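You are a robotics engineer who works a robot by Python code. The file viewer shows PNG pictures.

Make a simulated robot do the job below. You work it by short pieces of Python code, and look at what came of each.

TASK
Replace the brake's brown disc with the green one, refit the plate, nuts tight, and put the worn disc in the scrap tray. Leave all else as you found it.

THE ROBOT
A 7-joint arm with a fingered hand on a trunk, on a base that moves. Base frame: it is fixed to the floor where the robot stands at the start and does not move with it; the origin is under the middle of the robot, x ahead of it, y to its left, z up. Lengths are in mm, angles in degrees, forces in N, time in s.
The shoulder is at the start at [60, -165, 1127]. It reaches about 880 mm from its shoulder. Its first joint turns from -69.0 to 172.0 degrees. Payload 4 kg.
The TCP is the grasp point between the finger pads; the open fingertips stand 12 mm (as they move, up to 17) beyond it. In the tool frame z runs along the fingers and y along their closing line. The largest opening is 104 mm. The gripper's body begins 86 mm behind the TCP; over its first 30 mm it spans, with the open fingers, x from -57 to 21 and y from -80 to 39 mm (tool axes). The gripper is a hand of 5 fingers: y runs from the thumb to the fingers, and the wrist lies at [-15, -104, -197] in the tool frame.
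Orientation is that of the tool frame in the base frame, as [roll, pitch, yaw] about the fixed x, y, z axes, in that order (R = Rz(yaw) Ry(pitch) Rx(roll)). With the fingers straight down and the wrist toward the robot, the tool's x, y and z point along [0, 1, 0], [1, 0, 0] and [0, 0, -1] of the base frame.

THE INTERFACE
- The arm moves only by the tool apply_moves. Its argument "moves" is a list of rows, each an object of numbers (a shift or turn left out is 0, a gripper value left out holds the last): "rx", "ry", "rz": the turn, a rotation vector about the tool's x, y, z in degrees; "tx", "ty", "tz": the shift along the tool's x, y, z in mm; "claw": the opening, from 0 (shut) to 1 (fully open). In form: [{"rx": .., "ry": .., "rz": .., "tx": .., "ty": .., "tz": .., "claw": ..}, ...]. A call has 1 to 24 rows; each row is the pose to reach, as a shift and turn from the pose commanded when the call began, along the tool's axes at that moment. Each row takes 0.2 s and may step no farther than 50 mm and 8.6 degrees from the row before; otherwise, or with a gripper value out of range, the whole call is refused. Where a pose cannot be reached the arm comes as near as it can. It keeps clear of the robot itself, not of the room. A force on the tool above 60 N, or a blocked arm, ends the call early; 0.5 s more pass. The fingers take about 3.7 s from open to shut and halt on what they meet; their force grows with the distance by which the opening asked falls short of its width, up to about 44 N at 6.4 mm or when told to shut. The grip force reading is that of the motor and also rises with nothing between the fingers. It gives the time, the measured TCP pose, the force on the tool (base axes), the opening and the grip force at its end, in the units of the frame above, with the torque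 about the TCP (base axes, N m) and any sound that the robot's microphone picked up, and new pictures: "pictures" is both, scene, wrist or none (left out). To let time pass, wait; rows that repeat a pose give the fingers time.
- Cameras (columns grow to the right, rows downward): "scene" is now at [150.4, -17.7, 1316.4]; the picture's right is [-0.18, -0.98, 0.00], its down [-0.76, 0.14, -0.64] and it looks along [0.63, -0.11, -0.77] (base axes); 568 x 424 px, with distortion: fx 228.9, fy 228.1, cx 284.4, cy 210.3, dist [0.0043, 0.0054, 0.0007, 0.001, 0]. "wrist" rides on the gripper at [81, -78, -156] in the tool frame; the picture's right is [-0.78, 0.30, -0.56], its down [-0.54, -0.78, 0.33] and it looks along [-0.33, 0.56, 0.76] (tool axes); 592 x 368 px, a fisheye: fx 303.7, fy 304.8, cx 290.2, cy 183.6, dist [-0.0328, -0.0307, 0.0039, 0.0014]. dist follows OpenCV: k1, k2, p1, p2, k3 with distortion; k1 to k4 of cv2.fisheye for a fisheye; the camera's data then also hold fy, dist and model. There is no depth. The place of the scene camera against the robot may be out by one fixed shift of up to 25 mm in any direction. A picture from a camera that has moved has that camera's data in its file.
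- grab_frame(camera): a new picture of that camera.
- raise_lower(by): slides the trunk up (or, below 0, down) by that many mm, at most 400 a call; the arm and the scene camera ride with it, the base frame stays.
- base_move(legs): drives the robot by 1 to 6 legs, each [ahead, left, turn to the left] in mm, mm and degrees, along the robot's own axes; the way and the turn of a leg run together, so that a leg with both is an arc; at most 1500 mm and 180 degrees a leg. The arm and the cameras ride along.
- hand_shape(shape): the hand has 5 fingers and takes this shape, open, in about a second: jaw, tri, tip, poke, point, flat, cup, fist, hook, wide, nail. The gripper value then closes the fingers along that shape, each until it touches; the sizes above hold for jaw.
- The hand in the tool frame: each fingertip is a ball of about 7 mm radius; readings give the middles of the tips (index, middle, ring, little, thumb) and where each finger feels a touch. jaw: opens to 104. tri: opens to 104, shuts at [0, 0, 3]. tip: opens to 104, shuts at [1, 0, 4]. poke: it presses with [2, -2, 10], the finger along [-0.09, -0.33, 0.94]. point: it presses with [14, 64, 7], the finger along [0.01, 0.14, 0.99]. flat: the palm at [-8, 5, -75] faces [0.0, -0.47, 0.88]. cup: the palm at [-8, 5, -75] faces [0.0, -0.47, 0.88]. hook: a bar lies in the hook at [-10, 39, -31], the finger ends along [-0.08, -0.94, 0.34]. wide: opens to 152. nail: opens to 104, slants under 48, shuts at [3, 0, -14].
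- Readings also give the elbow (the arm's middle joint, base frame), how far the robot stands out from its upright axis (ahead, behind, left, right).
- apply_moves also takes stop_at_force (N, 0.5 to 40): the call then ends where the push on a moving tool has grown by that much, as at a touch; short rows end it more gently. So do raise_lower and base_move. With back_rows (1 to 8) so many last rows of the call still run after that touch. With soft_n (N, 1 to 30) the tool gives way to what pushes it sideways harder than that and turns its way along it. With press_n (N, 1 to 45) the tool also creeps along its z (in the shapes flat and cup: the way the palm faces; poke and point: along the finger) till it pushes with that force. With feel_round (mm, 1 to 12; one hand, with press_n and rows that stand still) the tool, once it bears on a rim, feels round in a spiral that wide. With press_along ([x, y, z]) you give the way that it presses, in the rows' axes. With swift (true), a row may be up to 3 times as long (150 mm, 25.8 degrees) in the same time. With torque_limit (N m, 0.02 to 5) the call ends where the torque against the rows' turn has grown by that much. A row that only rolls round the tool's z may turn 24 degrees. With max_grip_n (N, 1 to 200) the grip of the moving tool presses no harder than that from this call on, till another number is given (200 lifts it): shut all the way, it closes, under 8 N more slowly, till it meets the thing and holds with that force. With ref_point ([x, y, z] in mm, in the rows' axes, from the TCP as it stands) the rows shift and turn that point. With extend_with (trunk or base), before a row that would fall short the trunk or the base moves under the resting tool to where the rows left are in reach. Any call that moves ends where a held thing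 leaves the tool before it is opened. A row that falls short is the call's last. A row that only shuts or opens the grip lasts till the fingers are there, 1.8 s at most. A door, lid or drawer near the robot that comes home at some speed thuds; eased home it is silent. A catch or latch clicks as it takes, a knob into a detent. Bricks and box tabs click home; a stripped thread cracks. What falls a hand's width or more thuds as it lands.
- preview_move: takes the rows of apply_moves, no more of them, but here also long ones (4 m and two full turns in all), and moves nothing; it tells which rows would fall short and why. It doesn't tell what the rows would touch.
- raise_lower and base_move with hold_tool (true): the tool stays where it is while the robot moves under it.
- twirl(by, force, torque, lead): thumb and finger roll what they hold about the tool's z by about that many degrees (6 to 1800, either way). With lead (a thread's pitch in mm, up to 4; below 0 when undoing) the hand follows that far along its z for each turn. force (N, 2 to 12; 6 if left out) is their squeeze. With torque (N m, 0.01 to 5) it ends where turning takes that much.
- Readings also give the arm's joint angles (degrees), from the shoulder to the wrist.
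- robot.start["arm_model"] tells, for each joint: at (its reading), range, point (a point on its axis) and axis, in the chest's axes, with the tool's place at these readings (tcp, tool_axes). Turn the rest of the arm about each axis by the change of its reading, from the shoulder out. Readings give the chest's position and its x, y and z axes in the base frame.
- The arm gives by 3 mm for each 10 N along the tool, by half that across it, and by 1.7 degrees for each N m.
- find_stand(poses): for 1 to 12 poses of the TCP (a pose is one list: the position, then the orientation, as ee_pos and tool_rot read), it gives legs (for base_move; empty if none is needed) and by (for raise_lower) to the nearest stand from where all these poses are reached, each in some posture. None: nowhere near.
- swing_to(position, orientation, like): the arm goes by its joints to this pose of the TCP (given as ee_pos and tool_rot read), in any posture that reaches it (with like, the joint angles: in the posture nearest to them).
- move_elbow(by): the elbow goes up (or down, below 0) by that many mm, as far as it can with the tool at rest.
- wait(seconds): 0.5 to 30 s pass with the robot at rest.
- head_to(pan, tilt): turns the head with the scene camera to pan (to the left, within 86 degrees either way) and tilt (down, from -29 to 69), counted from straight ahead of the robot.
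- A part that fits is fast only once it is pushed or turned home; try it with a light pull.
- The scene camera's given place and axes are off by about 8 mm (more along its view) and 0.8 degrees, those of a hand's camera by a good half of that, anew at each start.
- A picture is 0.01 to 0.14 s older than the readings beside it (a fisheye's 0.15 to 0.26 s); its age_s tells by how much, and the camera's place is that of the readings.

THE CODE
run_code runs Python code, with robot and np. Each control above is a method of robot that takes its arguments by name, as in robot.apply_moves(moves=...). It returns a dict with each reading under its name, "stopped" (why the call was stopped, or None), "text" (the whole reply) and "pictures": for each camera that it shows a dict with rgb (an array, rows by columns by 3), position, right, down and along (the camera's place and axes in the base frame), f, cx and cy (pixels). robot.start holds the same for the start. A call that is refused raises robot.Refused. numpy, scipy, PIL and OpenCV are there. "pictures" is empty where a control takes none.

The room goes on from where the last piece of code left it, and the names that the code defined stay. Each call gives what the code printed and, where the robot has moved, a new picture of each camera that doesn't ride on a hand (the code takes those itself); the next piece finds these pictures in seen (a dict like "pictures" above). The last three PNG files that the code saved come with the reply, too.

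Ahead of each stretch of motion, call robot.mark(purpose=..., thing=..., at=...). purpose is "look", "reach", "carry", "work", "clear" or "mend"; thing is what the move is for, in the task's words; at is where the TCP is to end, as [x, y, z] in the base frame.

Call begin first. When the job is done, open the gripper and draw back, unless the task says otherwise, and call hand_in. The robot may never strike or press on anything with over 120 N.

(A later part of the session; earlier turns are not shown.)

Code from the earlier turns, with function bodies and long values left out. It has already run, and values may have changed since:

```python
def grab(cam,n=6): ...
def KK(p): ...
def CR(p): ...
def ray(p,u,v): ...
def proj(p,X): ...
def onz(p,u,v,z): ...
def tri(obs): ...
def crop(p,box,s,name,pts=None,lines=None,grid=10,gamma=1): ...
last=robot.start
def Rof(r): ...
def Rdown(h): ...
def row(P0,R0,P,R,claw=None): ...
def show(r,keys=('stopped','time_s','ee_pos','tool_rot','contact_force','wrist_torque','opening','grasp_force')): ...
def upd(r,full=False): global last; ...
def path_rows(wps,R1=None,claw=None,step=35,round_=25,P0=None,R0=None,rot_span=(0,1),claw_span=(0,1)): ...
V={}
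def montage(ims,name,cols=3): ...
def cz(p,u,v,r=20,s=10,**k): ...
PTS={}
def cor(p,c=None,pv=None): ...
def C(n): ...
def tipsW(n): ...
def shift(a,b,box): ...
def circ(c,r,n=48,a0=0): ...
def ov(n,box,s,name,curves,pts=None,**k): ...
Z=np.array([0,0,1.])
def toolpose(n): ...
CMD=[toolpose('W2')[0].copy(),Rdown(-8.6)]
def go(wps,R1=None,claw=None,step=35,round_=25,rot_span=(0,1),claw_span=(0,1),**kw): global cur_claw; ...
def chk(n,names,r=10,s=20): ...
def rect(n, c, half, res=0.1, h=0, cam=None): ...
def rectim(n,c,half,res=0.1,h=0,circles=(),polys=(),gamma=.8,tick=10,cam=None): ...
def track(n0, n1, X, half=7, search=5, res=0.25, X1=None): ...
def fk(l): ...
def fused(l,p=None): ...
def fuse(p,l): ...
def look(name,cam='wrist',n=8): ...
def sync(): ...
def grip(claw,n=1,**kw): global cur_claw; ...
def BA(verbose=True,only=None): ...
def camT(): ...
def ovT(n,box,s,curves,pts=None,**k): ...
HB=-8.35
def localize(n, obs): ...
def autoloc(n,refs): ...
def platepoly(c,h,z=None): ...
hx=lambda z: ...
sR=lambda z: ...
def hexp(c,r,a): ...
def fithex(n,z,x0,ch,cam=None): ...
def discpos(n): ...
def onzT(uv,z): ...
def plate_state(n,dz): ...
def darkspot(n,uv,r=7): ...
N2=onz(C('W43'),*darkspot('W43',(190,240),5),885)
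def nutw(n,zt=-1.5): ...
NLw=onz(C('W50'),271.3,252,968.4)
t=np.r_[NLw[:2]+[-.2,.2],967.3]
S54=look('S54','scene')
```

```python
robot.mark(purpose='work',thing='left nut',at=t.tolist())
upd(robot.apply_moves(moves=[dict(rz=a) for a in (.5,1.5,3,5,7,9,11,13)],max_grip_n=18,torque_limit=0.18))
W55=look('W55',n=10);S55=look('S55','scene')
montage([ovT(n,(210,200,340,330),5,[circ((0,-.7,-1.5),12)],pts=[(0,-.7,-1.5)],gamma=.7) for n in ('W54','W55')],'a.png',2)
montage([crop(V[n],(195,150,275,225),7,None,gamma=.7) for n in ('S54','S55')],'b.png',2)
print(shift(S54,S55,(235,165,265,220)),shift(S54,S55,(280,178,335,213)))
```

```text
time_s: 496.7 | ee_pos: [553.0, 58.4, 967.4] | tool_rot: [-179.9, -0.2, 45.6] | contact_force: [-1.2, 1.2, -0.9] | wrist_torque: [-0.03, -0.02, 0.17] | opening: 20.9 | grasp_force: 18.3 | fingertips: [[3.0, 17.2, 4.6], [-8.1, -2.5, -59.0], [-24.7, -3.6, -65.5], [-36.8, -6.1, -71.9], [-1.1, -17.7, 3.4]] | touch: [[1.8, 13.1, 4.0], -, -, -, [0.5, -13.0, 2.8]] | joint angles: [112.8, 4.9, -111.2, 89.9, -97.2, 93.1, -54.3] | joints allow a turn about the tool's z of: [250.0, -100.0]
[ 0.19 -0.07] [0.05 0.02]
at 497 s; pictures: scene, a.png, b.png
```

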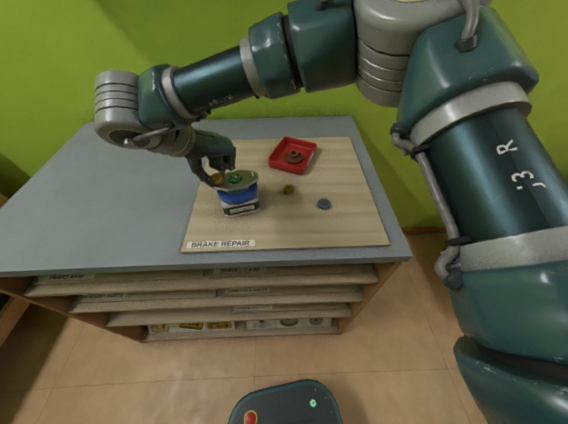

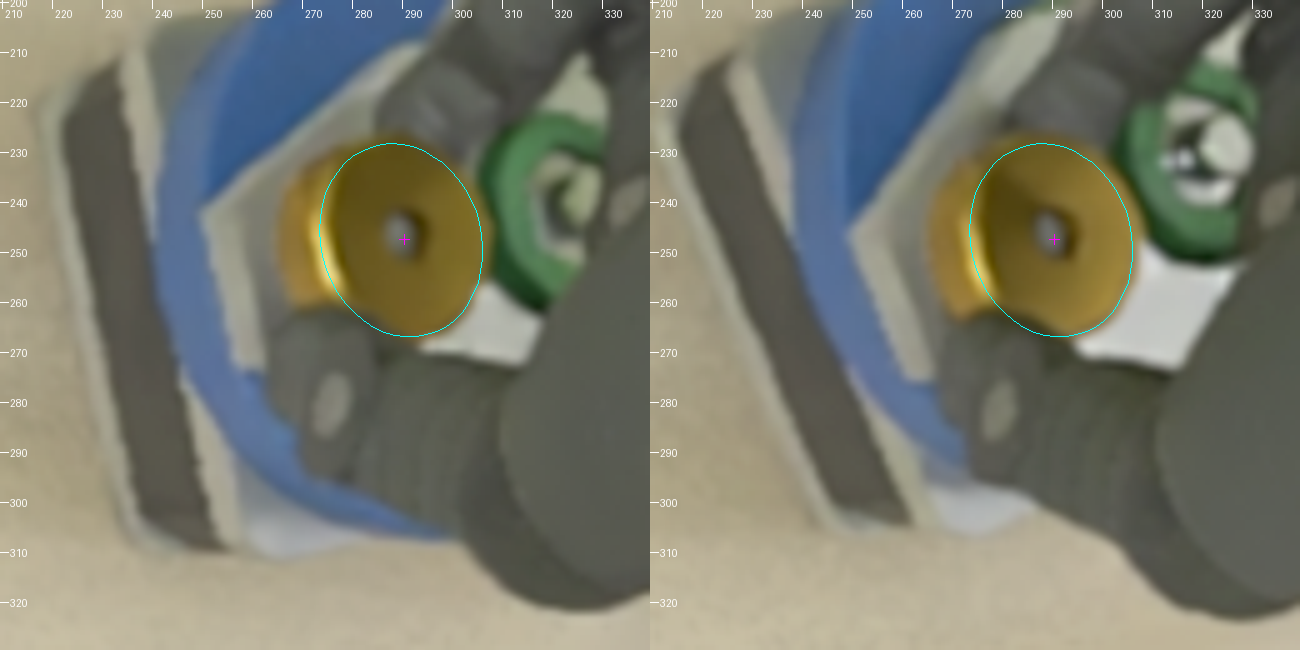

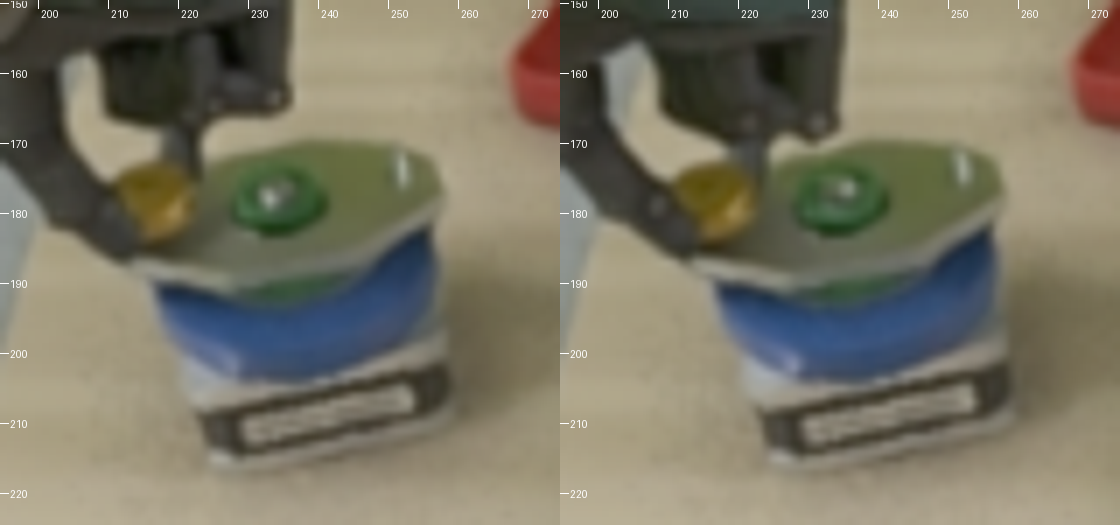

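```python
robot.mark(purpose='clear',thing='left nut',at=[553,58,1005])
upd(robot.apply_moves(moves=[dict(claw=.34)],max_grip_n=7));cur_claw=.34
sync();p=CMD[0].copy()
robot.mark(purpose='reach',thing='right nut',at=[N2[0],N2[1],884.5])
go([[p[0],p[1],1012],[N2[0],N2[1]+.5,1005],[N2[0],N2[1]+.5,908]],Rdown(HB),claw=.40,step=32,round_=30,rot_span=(.12,.8),claw_span=(.3,.5))
W57=look('W57',n=12);S57=look('S57','scene')
crop(W57,(0,0,592,368),2.3,'a.png',grid=50,pts=proj(C('W57'),[N2,PTS['grey'],PTS['FR']]))
crop(W57,(0,20,240,290),4.5,'b.png',gamma=.8)
crop(S57,(195,150,275,225),9,'c.png',gamma=.7)
```

```text
time_s: 498.2 | ee_pos: [552.8, 58.0, 967.2] | tool_rot: [-180.0, 0.1, 45.1] | contact_force: [-0.3, -0.6, 0.2] | mean force: [0.41, 0.85, -0.23] | wrist_torque: [0.01, 0.01, -0.02] | opening: 35.5 | grasp_force: 0.0 | fingertips: [[0.9, 25.0, 3.9], [-7.5, -3.9, -47.2], [-24.9, -5.7, -57.1], [-37.4, -7.7, -62.2], [-1.1, -26.0, 3.3]] | joint angles: [112.7, 4.4, -111.3, 89.4, -96.9, 93.6, -54.2] | joints allow a turn about the tool's z of: [250.0, -100.0]
time_s: 501.1 | ee_pos: [569.2, -109.8, 908.1] | tool_rot: [-180.0, -0.4, 81.3] | contact_force: [-1.0, -0.5, 0.5] | wrist_torque: [-0.01, 0.0, -0.02] | opening: 40.6 | grasp_force: 0.1 | fingertips: [[0.1, 27.9, 4.9], [-7.5, -3.9, -47.2], [-24.7, -7.1, -55.9], [-36.7, -8.1, -61.4], [-1.0, -29.5, 3.2]] | joint angles: [109.8, 40.7, -119.0, 111.5, -121.3, 64.6, -90.1] | joints allow a turn about the tool's z of: [300.0, -50.0]
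   reading - aim [-2.16 -0.66  0.1 ]
at 501 s; pictures: scene, a.png, b.png, c.png
```

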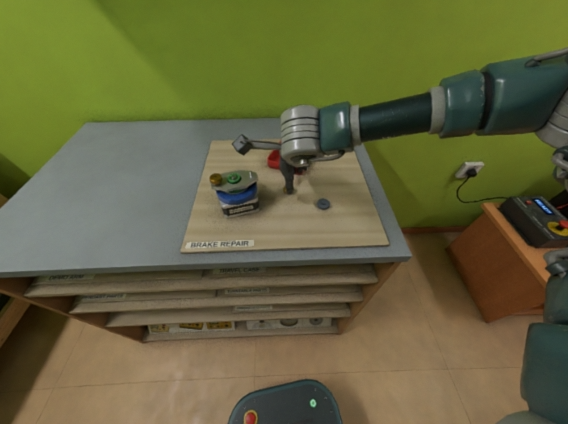

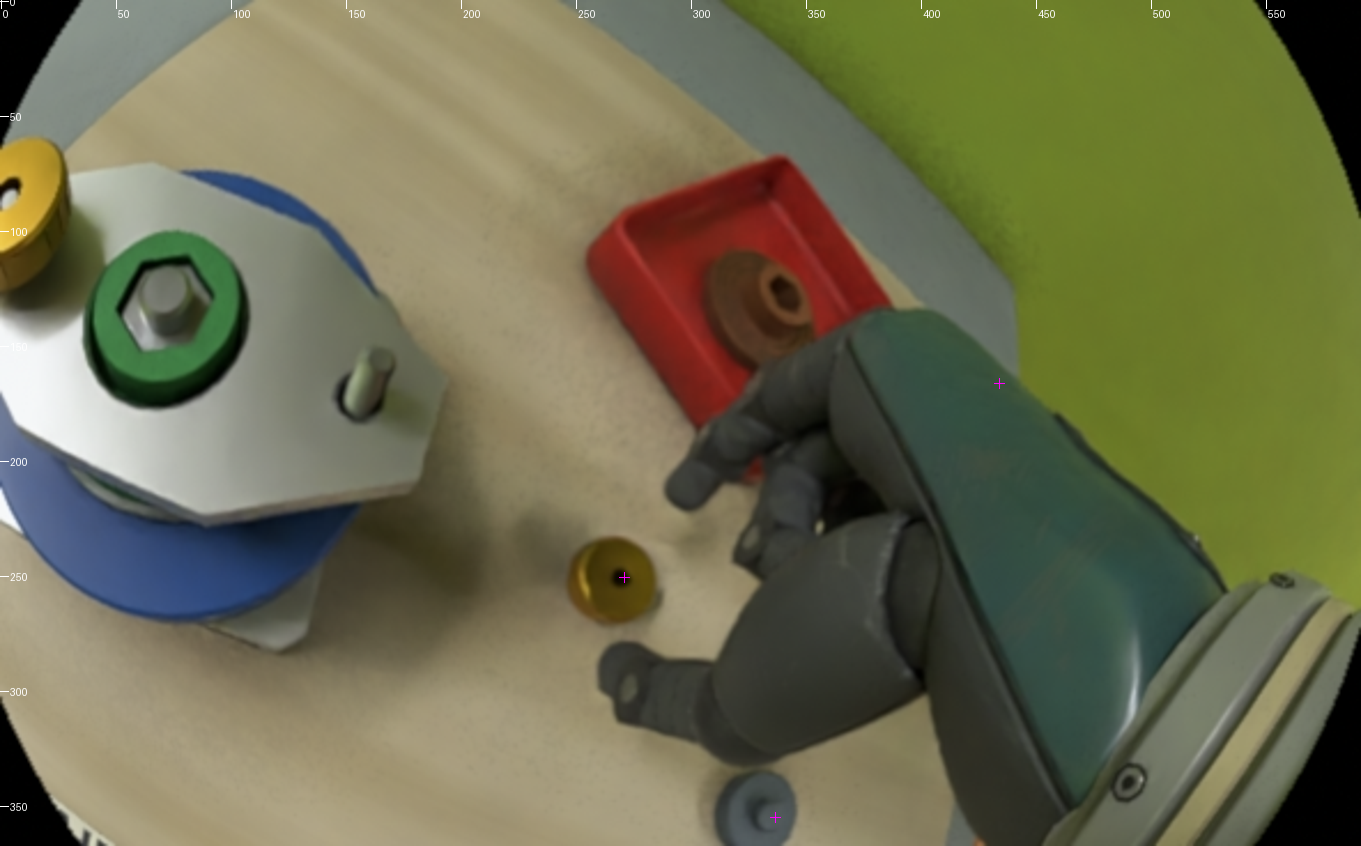

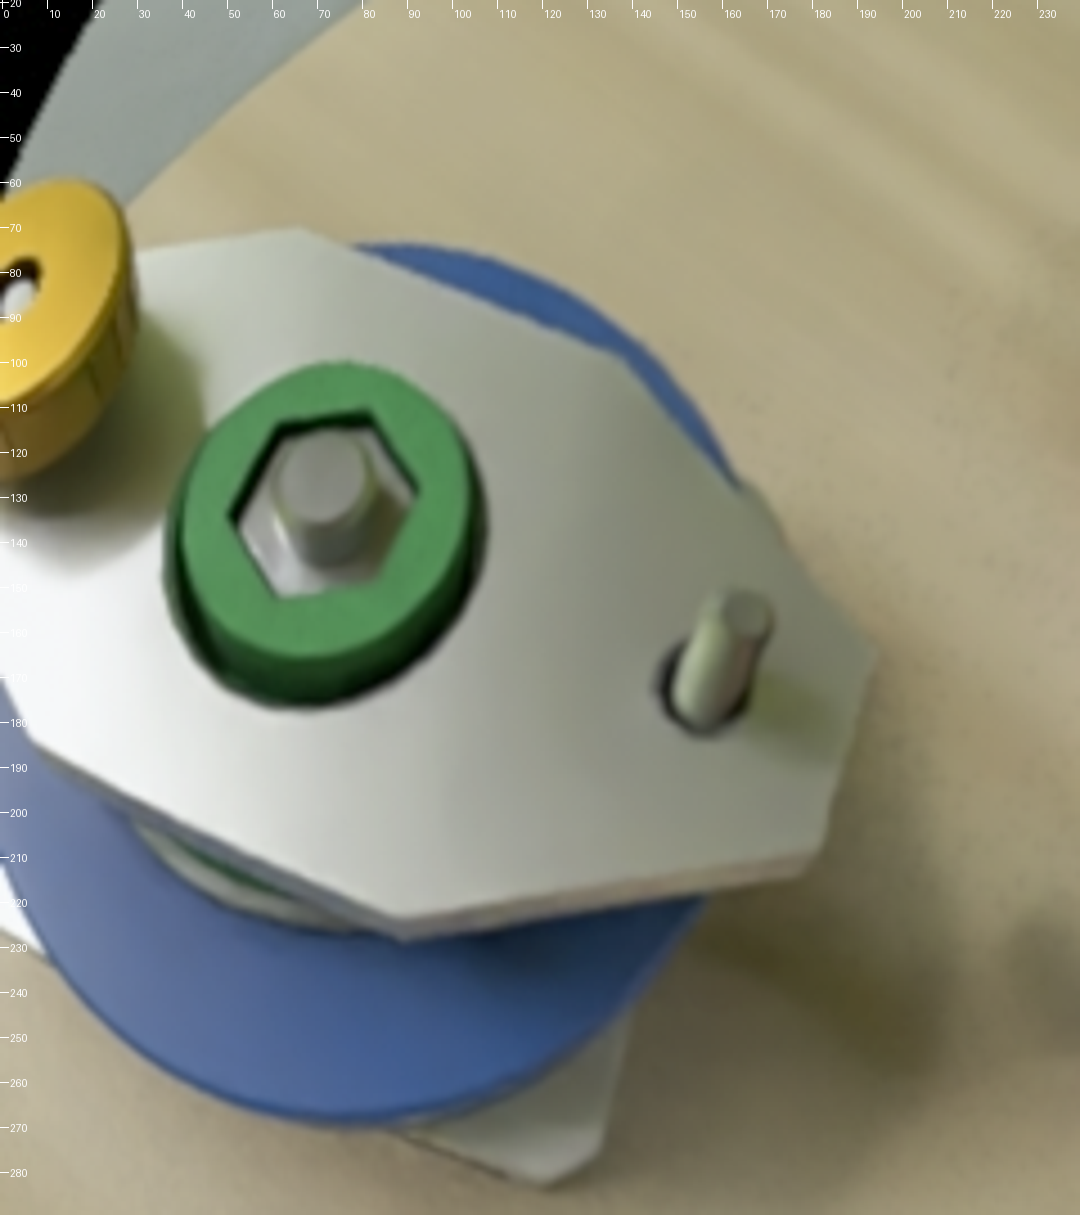

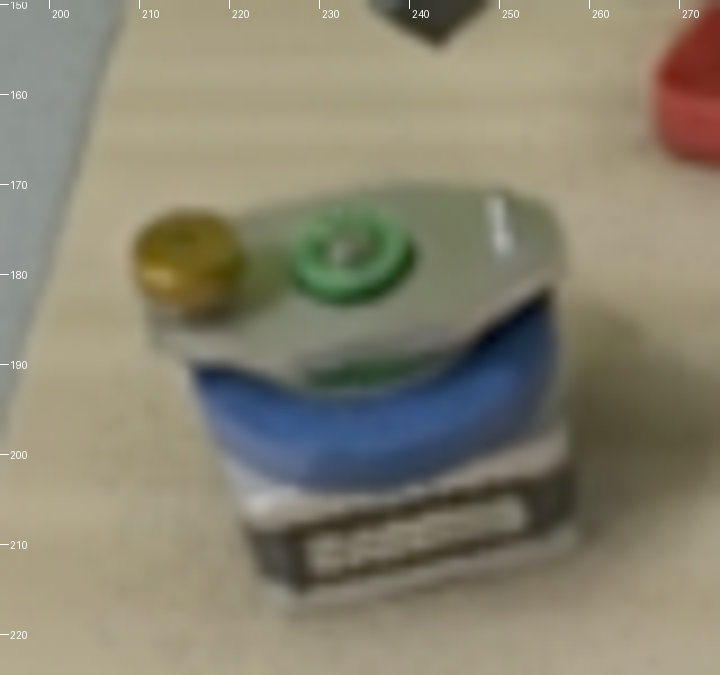

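```python
uvn=darkspot('W57',(270,250.5),6)
localize('W57',[(PTS['grey'],*track('W16','W57',PTS['grey'],8,6,.2)[0],.8),(N2,*uvn,.8)])
c=C('W57');hx57=np.array([(60.5,113.5),(81.7,110),(93,128),(83.5,149),(60.7,152.5),(49.5,133.7)])
H=np.array([onz(c,*q,956) for q in hx57]);hub2=H.mean(0);d=H-hub2
SR2=onz(c,165.3,156.3,966.6);print('hub',hub2,np.linalg.norm(d,axis=1),'stud',SR2,'hole',onz(c,155.7,172,952),'studL',onz(c,3.5,85.7,966.6),'bore',onz(c,3.2,83.3,968.4))
a=hub2-SR2;H2=np.degrees(np.arctan2(a[1],a[0]))-90;print(H2,np.linalg.norm(a[:2]))
N2b=onz(c,*uvn,885);CMD[0],CMD[1]=toolpose('W57')
t=np.r_[N2b[:2]+[.2,.3],884.3]
robot.mark(purpose='reach',thing='right nut',at=t.tolist())
go(t,Rdown(HB),step=8,stop_at_force=4)
W58=look('W58')
uv=darkspot('W58',(290,247));print(uv,onzT(uv,-1.0),fused(last)[0])
montage([ovT(n,(240,200,340,300),6,[circ((0,-.7,-1.5),12)],pts=[(0,-.7,-1.5)],gamma=.7) for n in ('W16','W58')],'a.png',2)
crop(W58,(0,0,240,270),4.5,'b.png',gamma=.8)
```

```text
W57 pv [ 0.79 -0.67  0.21 -0.08 -0.05  0.08] res [ 0.6  -3.88 -0.11  0.45] tool [ 570.72 -110.05  909.14]
hub [557.07  19.26 956.  ] [9.62 9.83 9.52 9.79 9.66 9.72] stud [560.43 -20.41 966.6 ] hole [559.99 -19.72 952.  ] studL [553.73  58.   966.6 ] bore [553.69  57.67 968.4 ]
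4.837326212499207 39.81612983557454
time_s: 502.5 | ee_pos: [571.5, -110.5, 883.8] | tool_rot: [-179.8, 0.2, 81.4] | contact_force: [-0.4, 0.3, -0.4] | wrist_torque: [0.0, 0.01, -0.02] | opening: 40.6 | grasp_force: 0.0 | fingertips: [[0.1, 27.9, 4.9], [-7.5, -3.9, -47.2], [-24.7, -7.1, -55.9], [-36.7, -8.1, -61.4], [-1.0, -29.5, 3.2]] | joint angles: [106.9, 39.8, -119.9, 110.3, -124.4, 63.7, -88.4] | joints allow a turn about the tool's z of: [300.0, -50.0]
   reading - aim [-0.39 -1.15 -0.5 ]
[288.69 247.54] [ 0.76 -1.08 -1.  ] [ 572.46 -110.11  884.27]
at 503 s; pictures: scene, a.png, b.png
```

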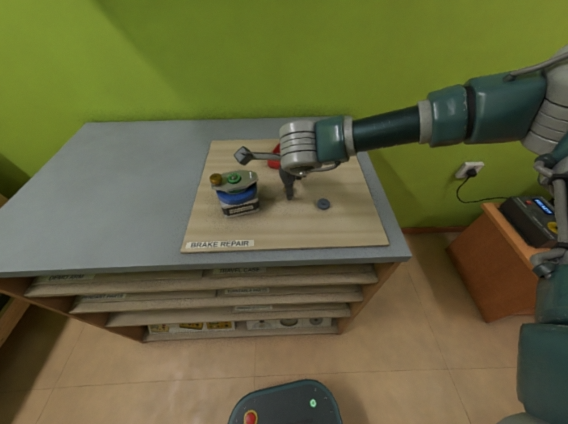

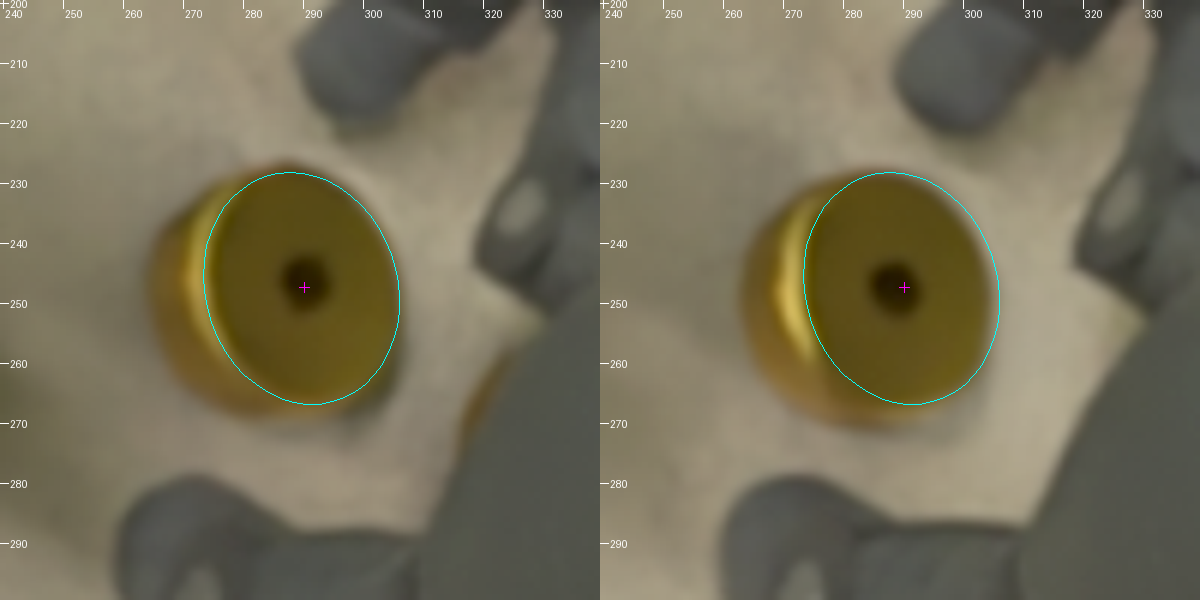

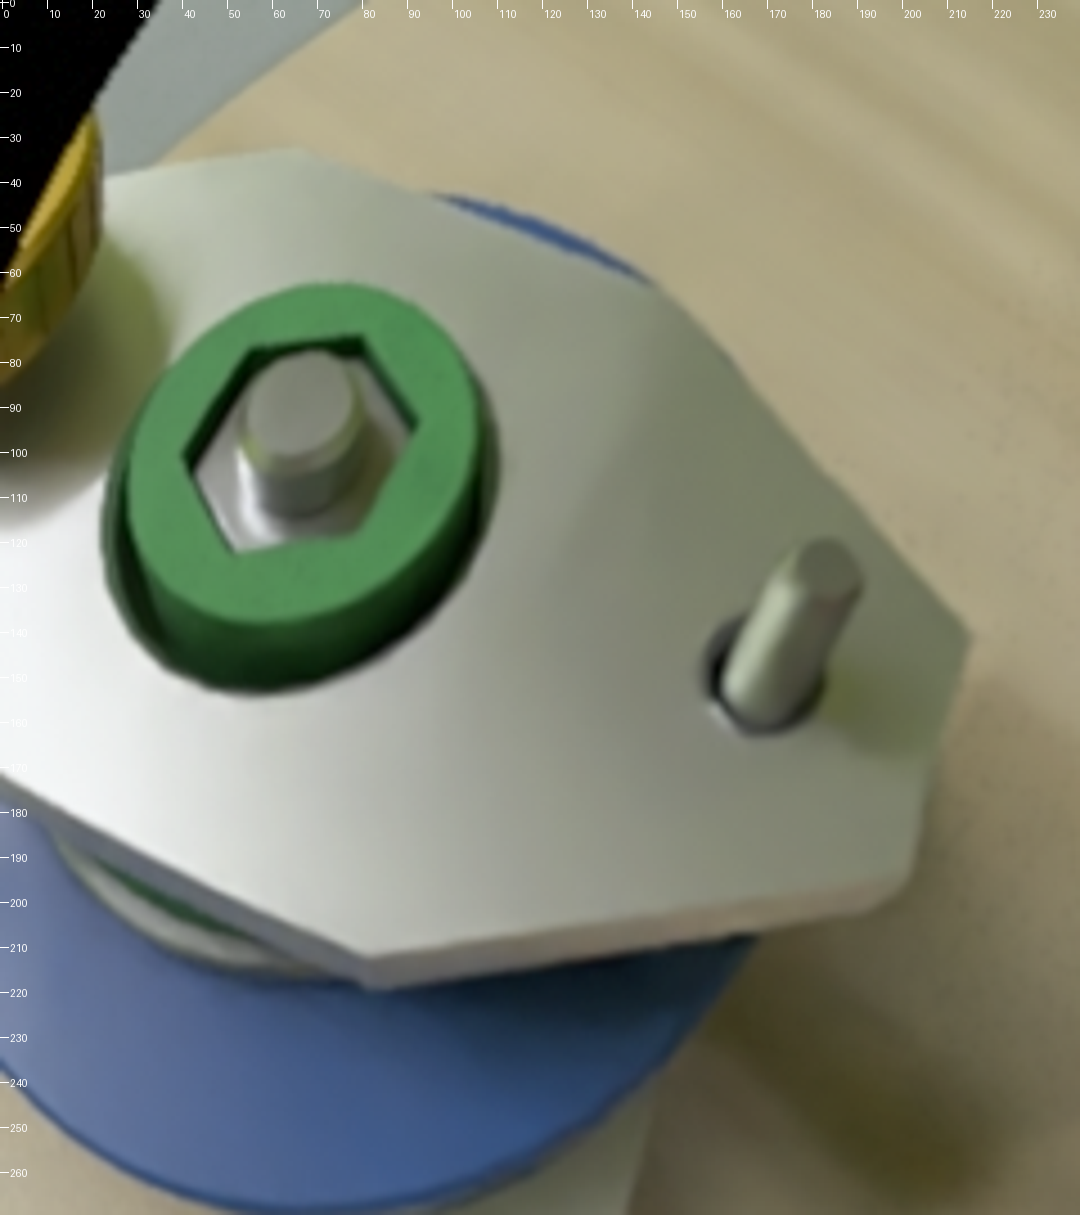

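```python
robot.mark(purpose='reach',thing='right nut',at=t.tolist())
r=grip(0,2,max_grip_n=7)
W59=look('W59');uv59=darkspot('W59',(290,247));print(uv59)
assert 16<r['opening']<25 and r['grasp_force']>5 and np.linalg.norm(uv59-[290,247])<4
SR2=np.array([560.3,-20.1,966.6])
robot.mark(purpose='carry',thing='right nut',at=[SR2[0],SR2[1],972])
p=CMD[0].copy()
go([[p[0],p[1],1005],[SR2[0]+.5,SR2[1]+.3,1005],[SR2[0]+.5,SR2[1]+.3,989]],Rdown(4.8),step=28,round_=30,rot_span=(.2,.85),max_grip_n=7)
W60=look('W60',n=14);S60=look('S60','scene')
pc2=np.r_[hub2[:2],952.];NL2=np.array([553.7,57.9,968.4])
ov('W60',(130,160,320,310),6.5,'a.png',[platepoly(pc2,H2),circ(SR2,2.2),circ(np.r_[SR2[:2],952],4.5),np.r_[H,H[:1]],circ(NL2,12)],gamma=.7)
montage([ovT(n,(240,200,340,300),6,[circ((0,-.7,-1.5),12)],pts=[(0,-.7,-1.5)],gamma=.7) for n in ('W59','W60')],'b.png',2)
```

```text
time_s: 504.4 | ee_pos: [571.4, -110.1, 883.8] | tool_rot: [-179.8, 0.2, 81.5] | contact_force: [-0.1, -0.1, 1.1] | mean force: [0.01, -0.12, 0.13] | wrist_torque: [0.03, -0.01, -0.01] | opening: 20.8 | grasp_force: 7.3 | fingertips: [[0.4, 15.9, 3.9], [-8.4, -2.7, -54.2], [-24.5, -6.8, -62.3], [-35.7, -7.5, -67.9], [-0.6, -19.9, 3.4]] | touch: [[0.7, 12.0, 4.1], -, -, -, [-0.4, -13.2, 3.5]] | joint angles: [106.9, 39.8, -119.9, 110.4, -124.4, 63.7, -88.4] | joints allow a turn about the tool's z of: [300.0, -50.0]
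[290.15 246.53]
time_s: 506.9 | ee_pos: [560.5, -19.9, 988.0] | tool_rot: [-179.8, 0.0, 94.5] | contact_force: [0.1, -0.4, -1.3] | wrist_torque: [-0.03, 0.02, 0.0] | opening: 20.8 | grasp_force: 6.5 | fingertips: [[0.4, 15.9, 3.9], [-8.1, -1.9, -57.8], [-24.5, -4.9, -65.5], [-36.4, -5.5, -71.2], [-0.6, -19.9, 3.4]] | touch: [[0.2, 11.4, 4.3], -, -, -, [-0.6, -13.0, 2.4]] | joint angles: [116.3, 31.8, -112.2, 108.7, -108.4, 64.6, -101.5] | joints allow a turn about the tool's z of: [310.0, -40.0]
   reading - aim [-0.3 -0.1 -1. ]
at 507 s; pictures: scene, a.png, b.png
```

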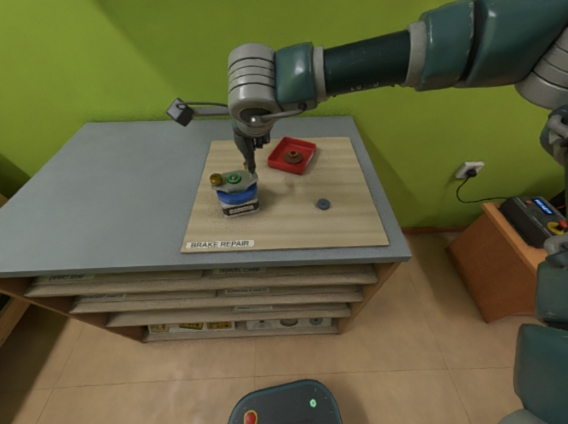

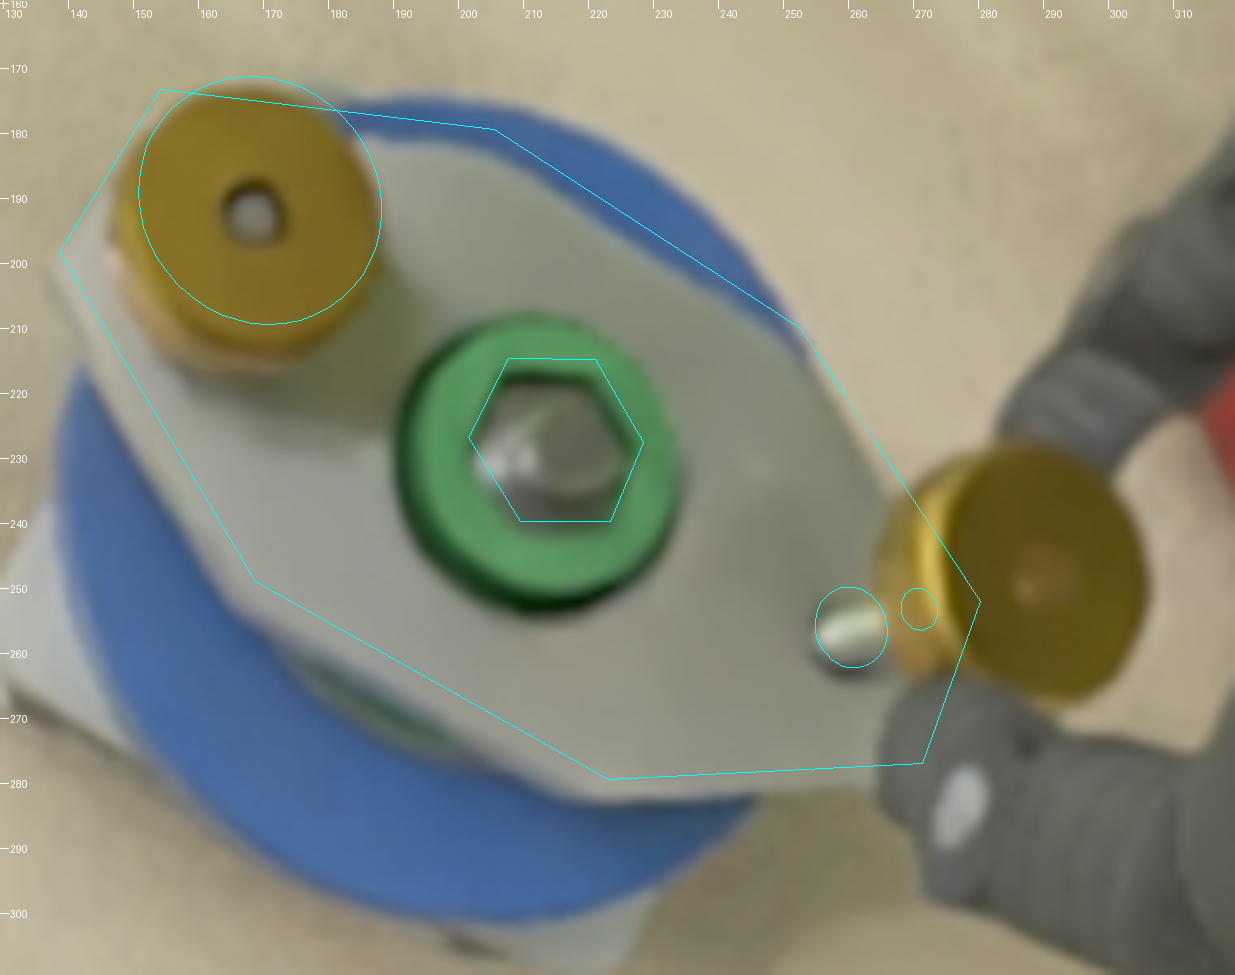

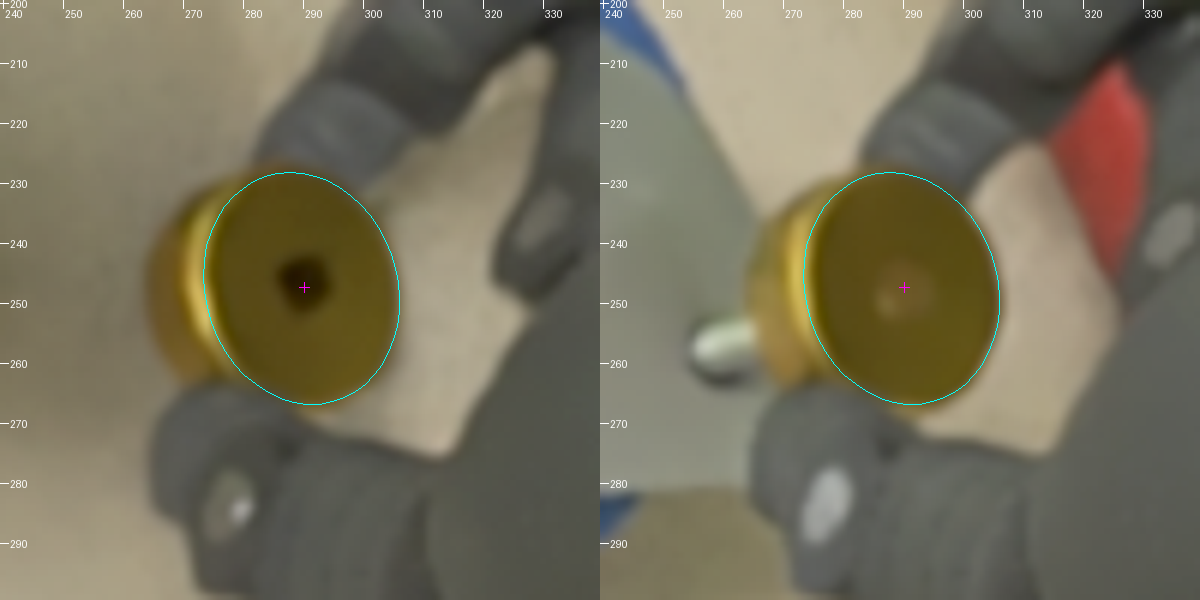

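```python
localize('W60',[(NL2,168.6,192.2,.5),(hub2,214,229,.6),(np.array([560.,-19.75,952]),259.7,257.8,.5)])
P,R=toolpose('W60');w=P+R@(onzT((290.2,246.9),-1.3)+[0,0,15]);e=(SR2-w)[:2];print(w,e)
assert np.linalg.norm(e)<4
CMD[0]=P.copy()
robot.mark(purpose='carry',thing='right nut',at=[SR2[0],SR2[1],972])
go([P+[e[0]-.2,e[1]-.2,-1.5],np.r_[P[:2]+e-.2,968.3]],step=2.5,round_=1,stop_at_force=3,max_grip_n=7)
W61=look('W61',n=10);S61=look('S61','scene')
montage([ovT(n,(200,190,340,320),4.5,[circ((0,-.7,-1.5),12)],pts=[(0,-.7,-1.5)],gamma=.7) for n in ('W11','W61')],'a.png',2)
print(fused(last)[0])
```

```text
W60 pv [ 1.16  0.12  0.14  0.03 -0.06 -0.02] res [ 0.08 -0.24  0.55  0.07 -0.41  0.06] tool [562.49 -19.67 988.6 ]
[562.13 -19.61 974.9 ] [-1.83 -0.49]
time_s: 509.7 | ee_pos: [559.6, -20.2, 972.0] | tool_rot: [-179.8, 0.0, 94.5] | contact_force: [1.2, -0.7, 0.0] | wrist_torque: [0.02, 0.01, -0.01] | opening: 21.7 | grasp_force: 7.1 | fingertips: [[-0.8, 17.0, 3.9], [-8.1, -1.9, -57.8], [-25.8, -4.1, -65.6], [-36.4, -5.5, -71.2], [0.2, -18.0, 2.3]] | touch: [[-0.2, 12.9, 4.4], -, -, -, [0.1, -13.3, 0.9]] | joint angles: [114.7, 31.9, -113.0, 109.5, -111.0, 63.9, -99.6] | joints allow a turn about the tool's z of: [310.0, -40.0] | stopped in row 11: the force on the tool changed by as much as was asked; the commanded pose now lies on the row's line, as far along as the tool got
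[558.92 -19.3  971.58]
at 510 s; pictures: scene, a.png
```

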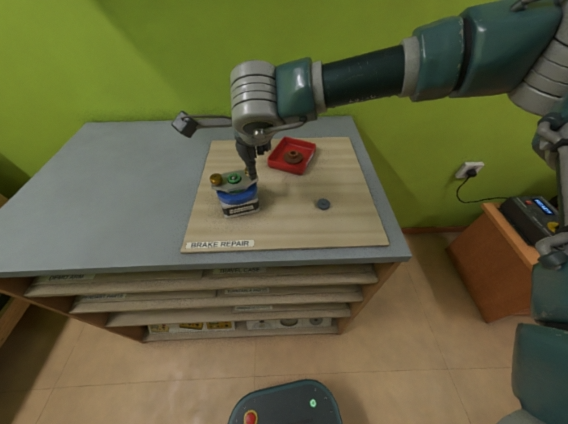

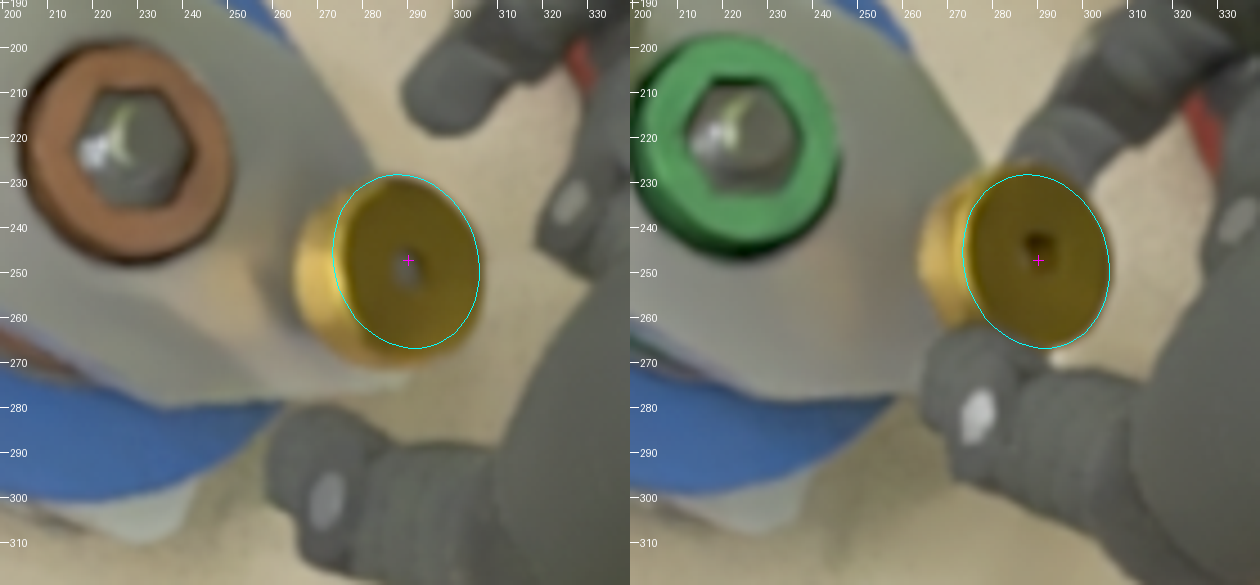

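```python
robot.mark(purpose='work',thing='right nut',at=[SR2[0],SR2[1],967])
upd(robot.twirl(by=1620,force=9,lead=1.2),True)
W62=look('W62',n=10);S62=look('S62','scene')
montage([ovT(n,(200,190,340,320),4.5,[circ((0,-.7,-1.5),12)],pts=[(0,-.7,-1.5)],gamma=.7) for n in ('W11','W62')],'a.png',2)
montage([crop(V[n],(195,150,275,225),7,None,gamma=.7) for n in ('S61','S62')],'b.png',2)
print(fused(last)[0])
```

```text
time_s: 580.9
ee_pos: [545.0, 7.9, 972.1]
tool_rot: [179.1, -0.6, -165.9]
contact_force: [-0.1, 0.8, 0.6]
mean force: [-0.2, -0.07, -0.04]
wrist_torque: [0.02, -0.07, -0.01]
opening: 0.2
grasp_force: 9.0
shape: tip
fingertips: [[4.8, 4.4, 3.8], [-7.5, -2.4, -57.0], [-23.8, -5.1, -64.7], [-37.2, -5.8, -69.4], [0.0, -5.4, 3.3]]
joint angles: [109.3, 27.8, -114.3, 80.2, -34.2, 61.7, 110.2]
elbow: [354.0, -307.2, 1223.0]
trunk travel left (down, up): [-626.0, 284.0]
robot x, y, heading: [1.4, -0.7, -0.0]
stands out: [644.0, 240.0, 240.0, 389.0]
chest position: [2.4, -1.3, 1130.4]
chest axes: [[1.0, 0.0, -0.0031], [0.0, 1.0, 0.0019], [0.0031, -0.0019, 1.0]]
head pan, tilt: [-10.1, 50.3]
fingers rolled: 1427.0
strokes: 29
stopped: the grip shut on nothing
[544.49   8.8  972.02]
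at 581 s; pictures: scene, a.png, b.png
```

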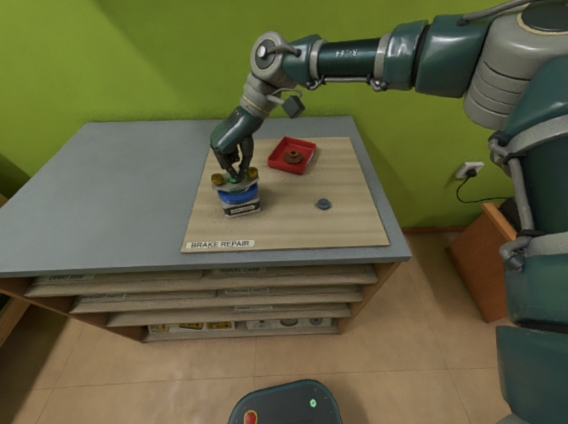

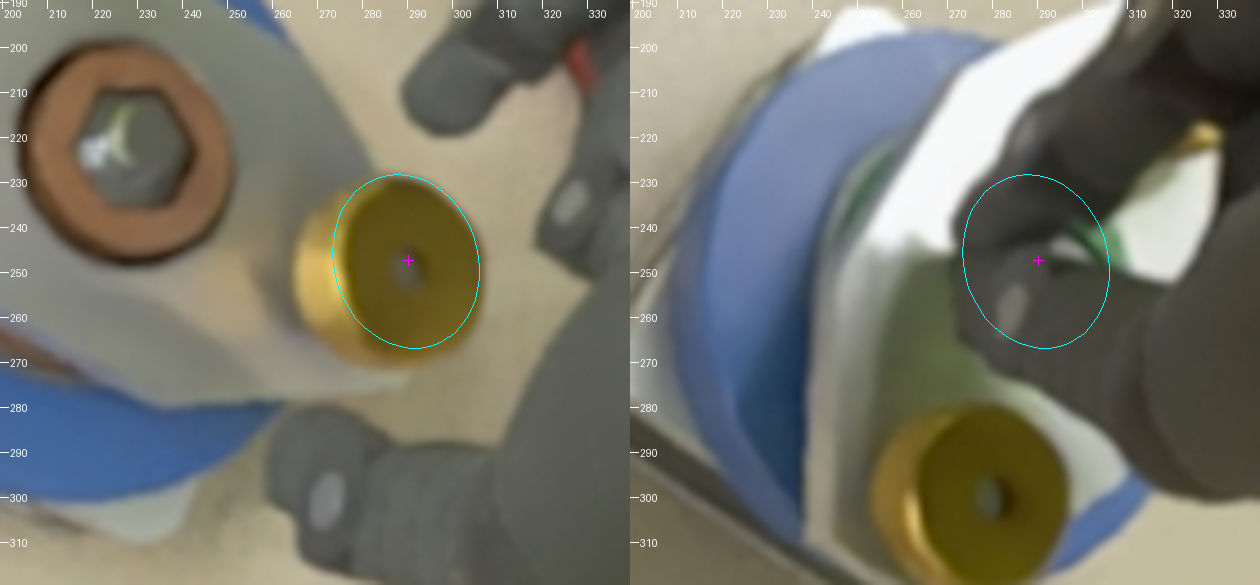

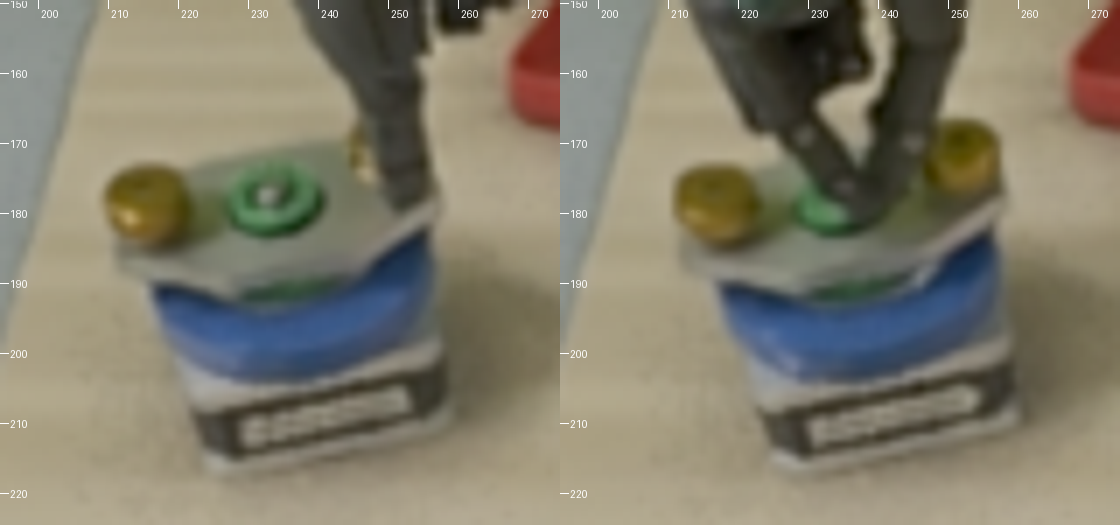

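```python
print('brake shift px',shift(S61,S62,(215,192,265,222)),'tray',shift(S61,S62,(265,132,335,213)))
def nutc(c): return [circ(c,12),circ(np.array(c)-12*Z,13)]
dv=np.array([0,-2.2,0])
ov('S62',(200,150,270,215),14,'a.png',nutc(NL2+dv)+nutc(np.r_[SR2[:2],968.4]+dv)+[platepoly(pc2+dv,H2)],gamma=.7)
ov('W62',(0,0,592,368),2.3,'b.png',nutc(NL2+dv)+nutc(np.r_[SR2[:2],968.4]+dv)+[platepoly(pc2+dv,H2)],gamma=.8,grid=50)
print(robot.preview_move(moves=[dict(tz=-25)]+[dict(tz=-25,rz=-a) for a in range(20,301,20)])['text'])
```

```text
brake shift px [ 1.04 -0.23] tray [0.24 0.13]
every row is in reach
fingertips at the last pose, as now bent (base frame): [[545.0, 13.0, 993.0], [550.0, -1.0, 1055.0], [560.0, -15.0, 1062.0], [568.0, -24.0, 1066.0], [542.0, 4.0, 994.0]]
at 581 s; pictures: scene, a.png, b.png
```

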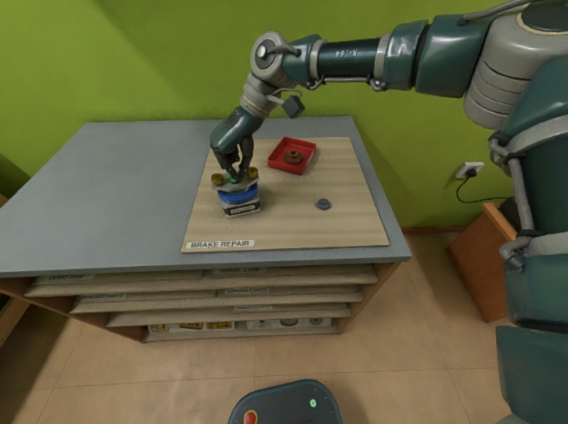

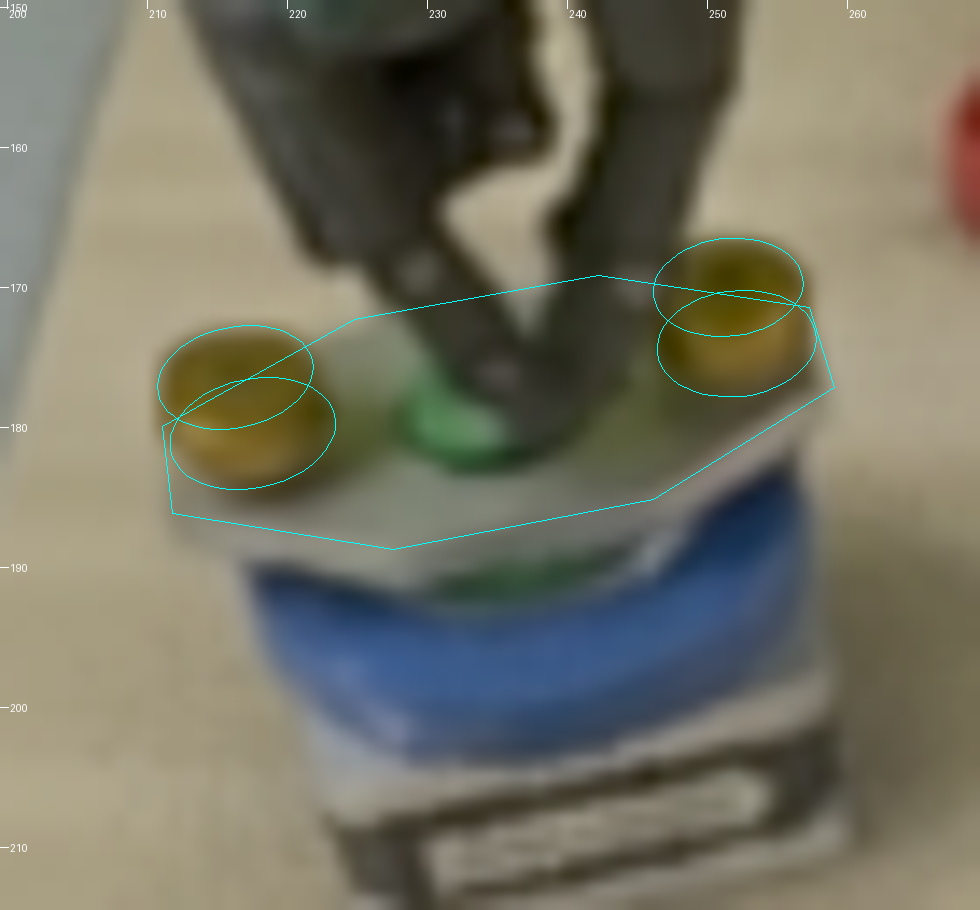

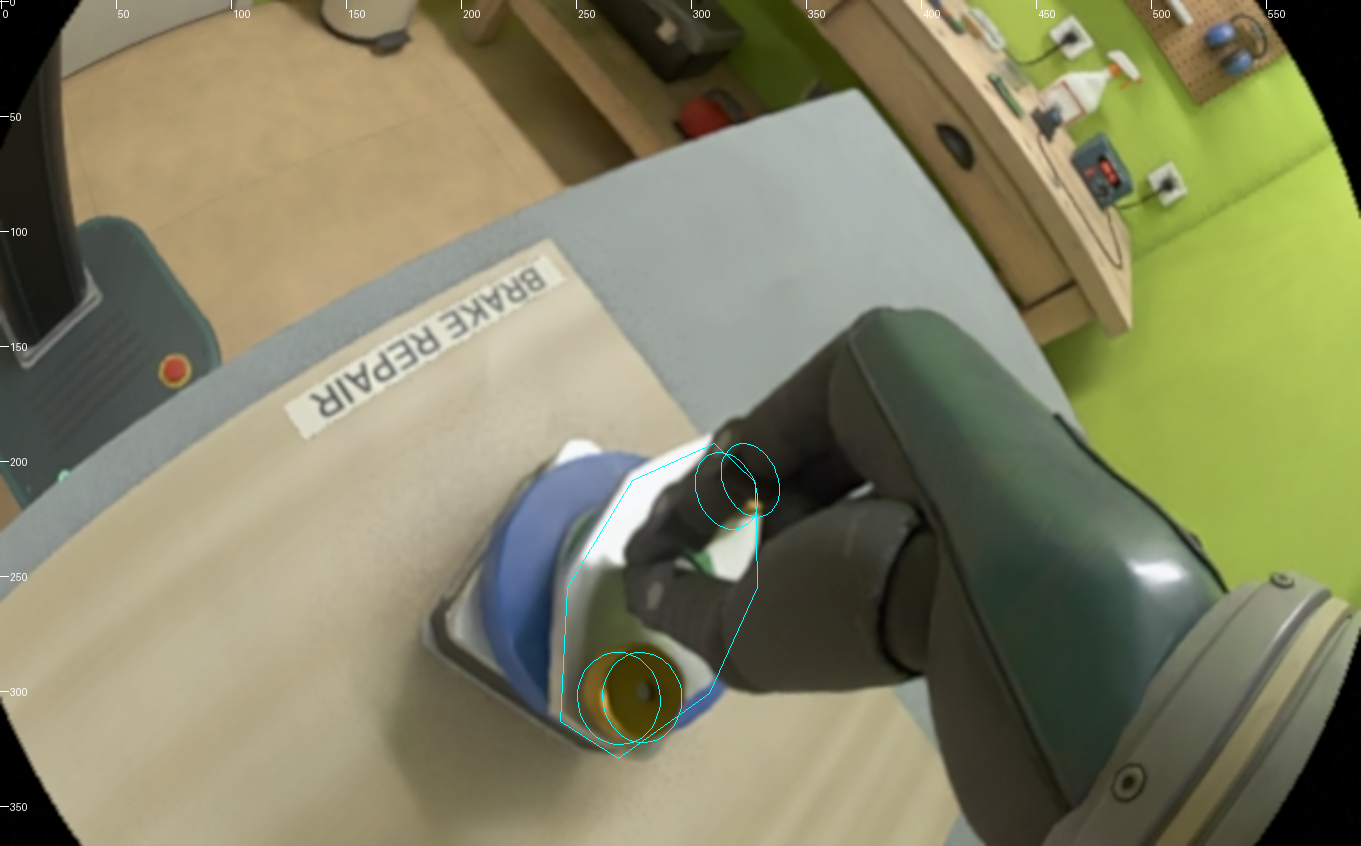

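```python
sync();P0,R0=CMD[0].copy(),CMD[1].copy()
NR2=np.r_[SR2[:2],968.4]+dv
tgt=np.r_[NR2[:2]+[.3,.3],995.]
robot.mark(purpose='mend',thing='right nut',at=tgt.tolist())
rows=[];n=16
for k in range(1,n+1):
    u=np.clip((k-2)/(n-2),0,1);ue=.75*u+.25*(3*u*u-2*u**3)
    P=P0+(tgt-P0)*ue;P[2]=np.interp(k,[0,1,2,4,n],[P0[2],982,992,998,995])
    d=R0.T@(P-P0);rows.append(dict(tx=float(d[0]),ty=float(d[1]),tz=float(d[2]),rz=float(-279*ue),claw=float(.40*min(1,u*1.3))))
r=upd(robot.apply_moves(moves=rows,max_grip_n=7));cur_claw=.40
W63=look('W63',n=12);S63=look('S63','scene')
ov('W63',(130,130,330,310),6,'a.png',nutc(NL2+dv)+nutc(NR2)+[platepoly(pc2+dv,H2)],gamma=.7)
```

```text
Traceback (most recent call last):
  File "code75", line 11, in <module>
    r=upd(robot.apply_moves(moves=rows,max_grip_n=7));cur_claw=.40
          ~~~~~~~~~~~~~~~~~^^^^^^^^^^^^^^^^^^^^^^^^^
Refused: row 3 steps farther than a row can; nothing moved
at 581 s; pictures: scene
```

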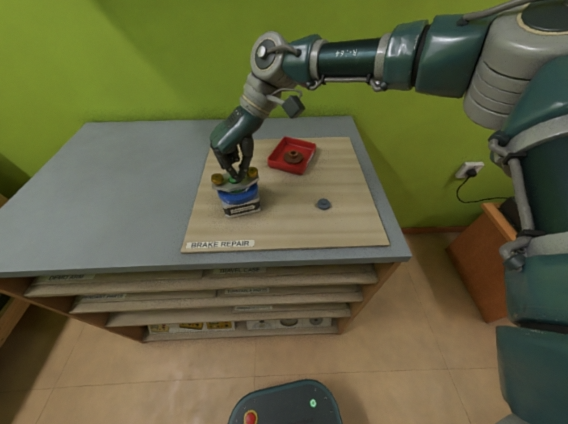

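```python
rows=[]
def rr(P,a,c):
    d=R0.T@(np.array(P)-P0);return dict(tx=float(d[0]),ty=float(d[1]),tz=float(d[2]),rz=float(-a),claw=float(c))
rows+=[rr(np.r_[P0[:2],982],0,0),rr(np.r_[P0[:2],992],5,0.02)]
for k in range(1,4): rows.append(rr(np.r_[(P0+(tgt-P0)*k/3)[:2],995],5+8.3*k,.02+.04*k))
A=29.9+np.cumsum([15,21,23,23,23,23,23,23,23,22,18,12])
for k,a in enumerate(A): rows.append(rr(tgt,a,min(.40,.14+.03*(k+1))))
robot.mark(purpose='mend',thing='right nut',at=tgt.tolist())
r=upd(robot.apply_moves(moves=rows,max_grip_n=7));cur_claw=.40
W63=look('W63',n=12);S63=look('S63','scene')
ov('W63',(130,130,330,310),6,'a.png',nutc(NL2+dv)+nutc(NR2)+[platepoly(pc2+dv,H2)],gamma=.7)
```

```text
time_s: 584.9 | ee_pos: [561.1, -23.0, 995.1] | tool_rot: [-179.4, -0.6, 113.3] | contact_force: [0.0, 0.6, 0.2] | wrist_torque: [0.01, 0.02, -0.01] | opening: 41.1 | grasp_force: 0.0 | fingertips: [[-0.2, 27.5, 4.4], [-8.7, -3.3, -46.9], [-24.7, -6.8, -54.8], [-36.3, -9.6, -61.2], [0.5, -27.7, 3.2]] | joint angles: [118.1, 36.1, -114.4, 107.1, -99.2, 51.7, -126.2] | joints allow a turn about the tool's z of: [330.0, -20.0]
at 585 s; pictures: scene, a.png
```

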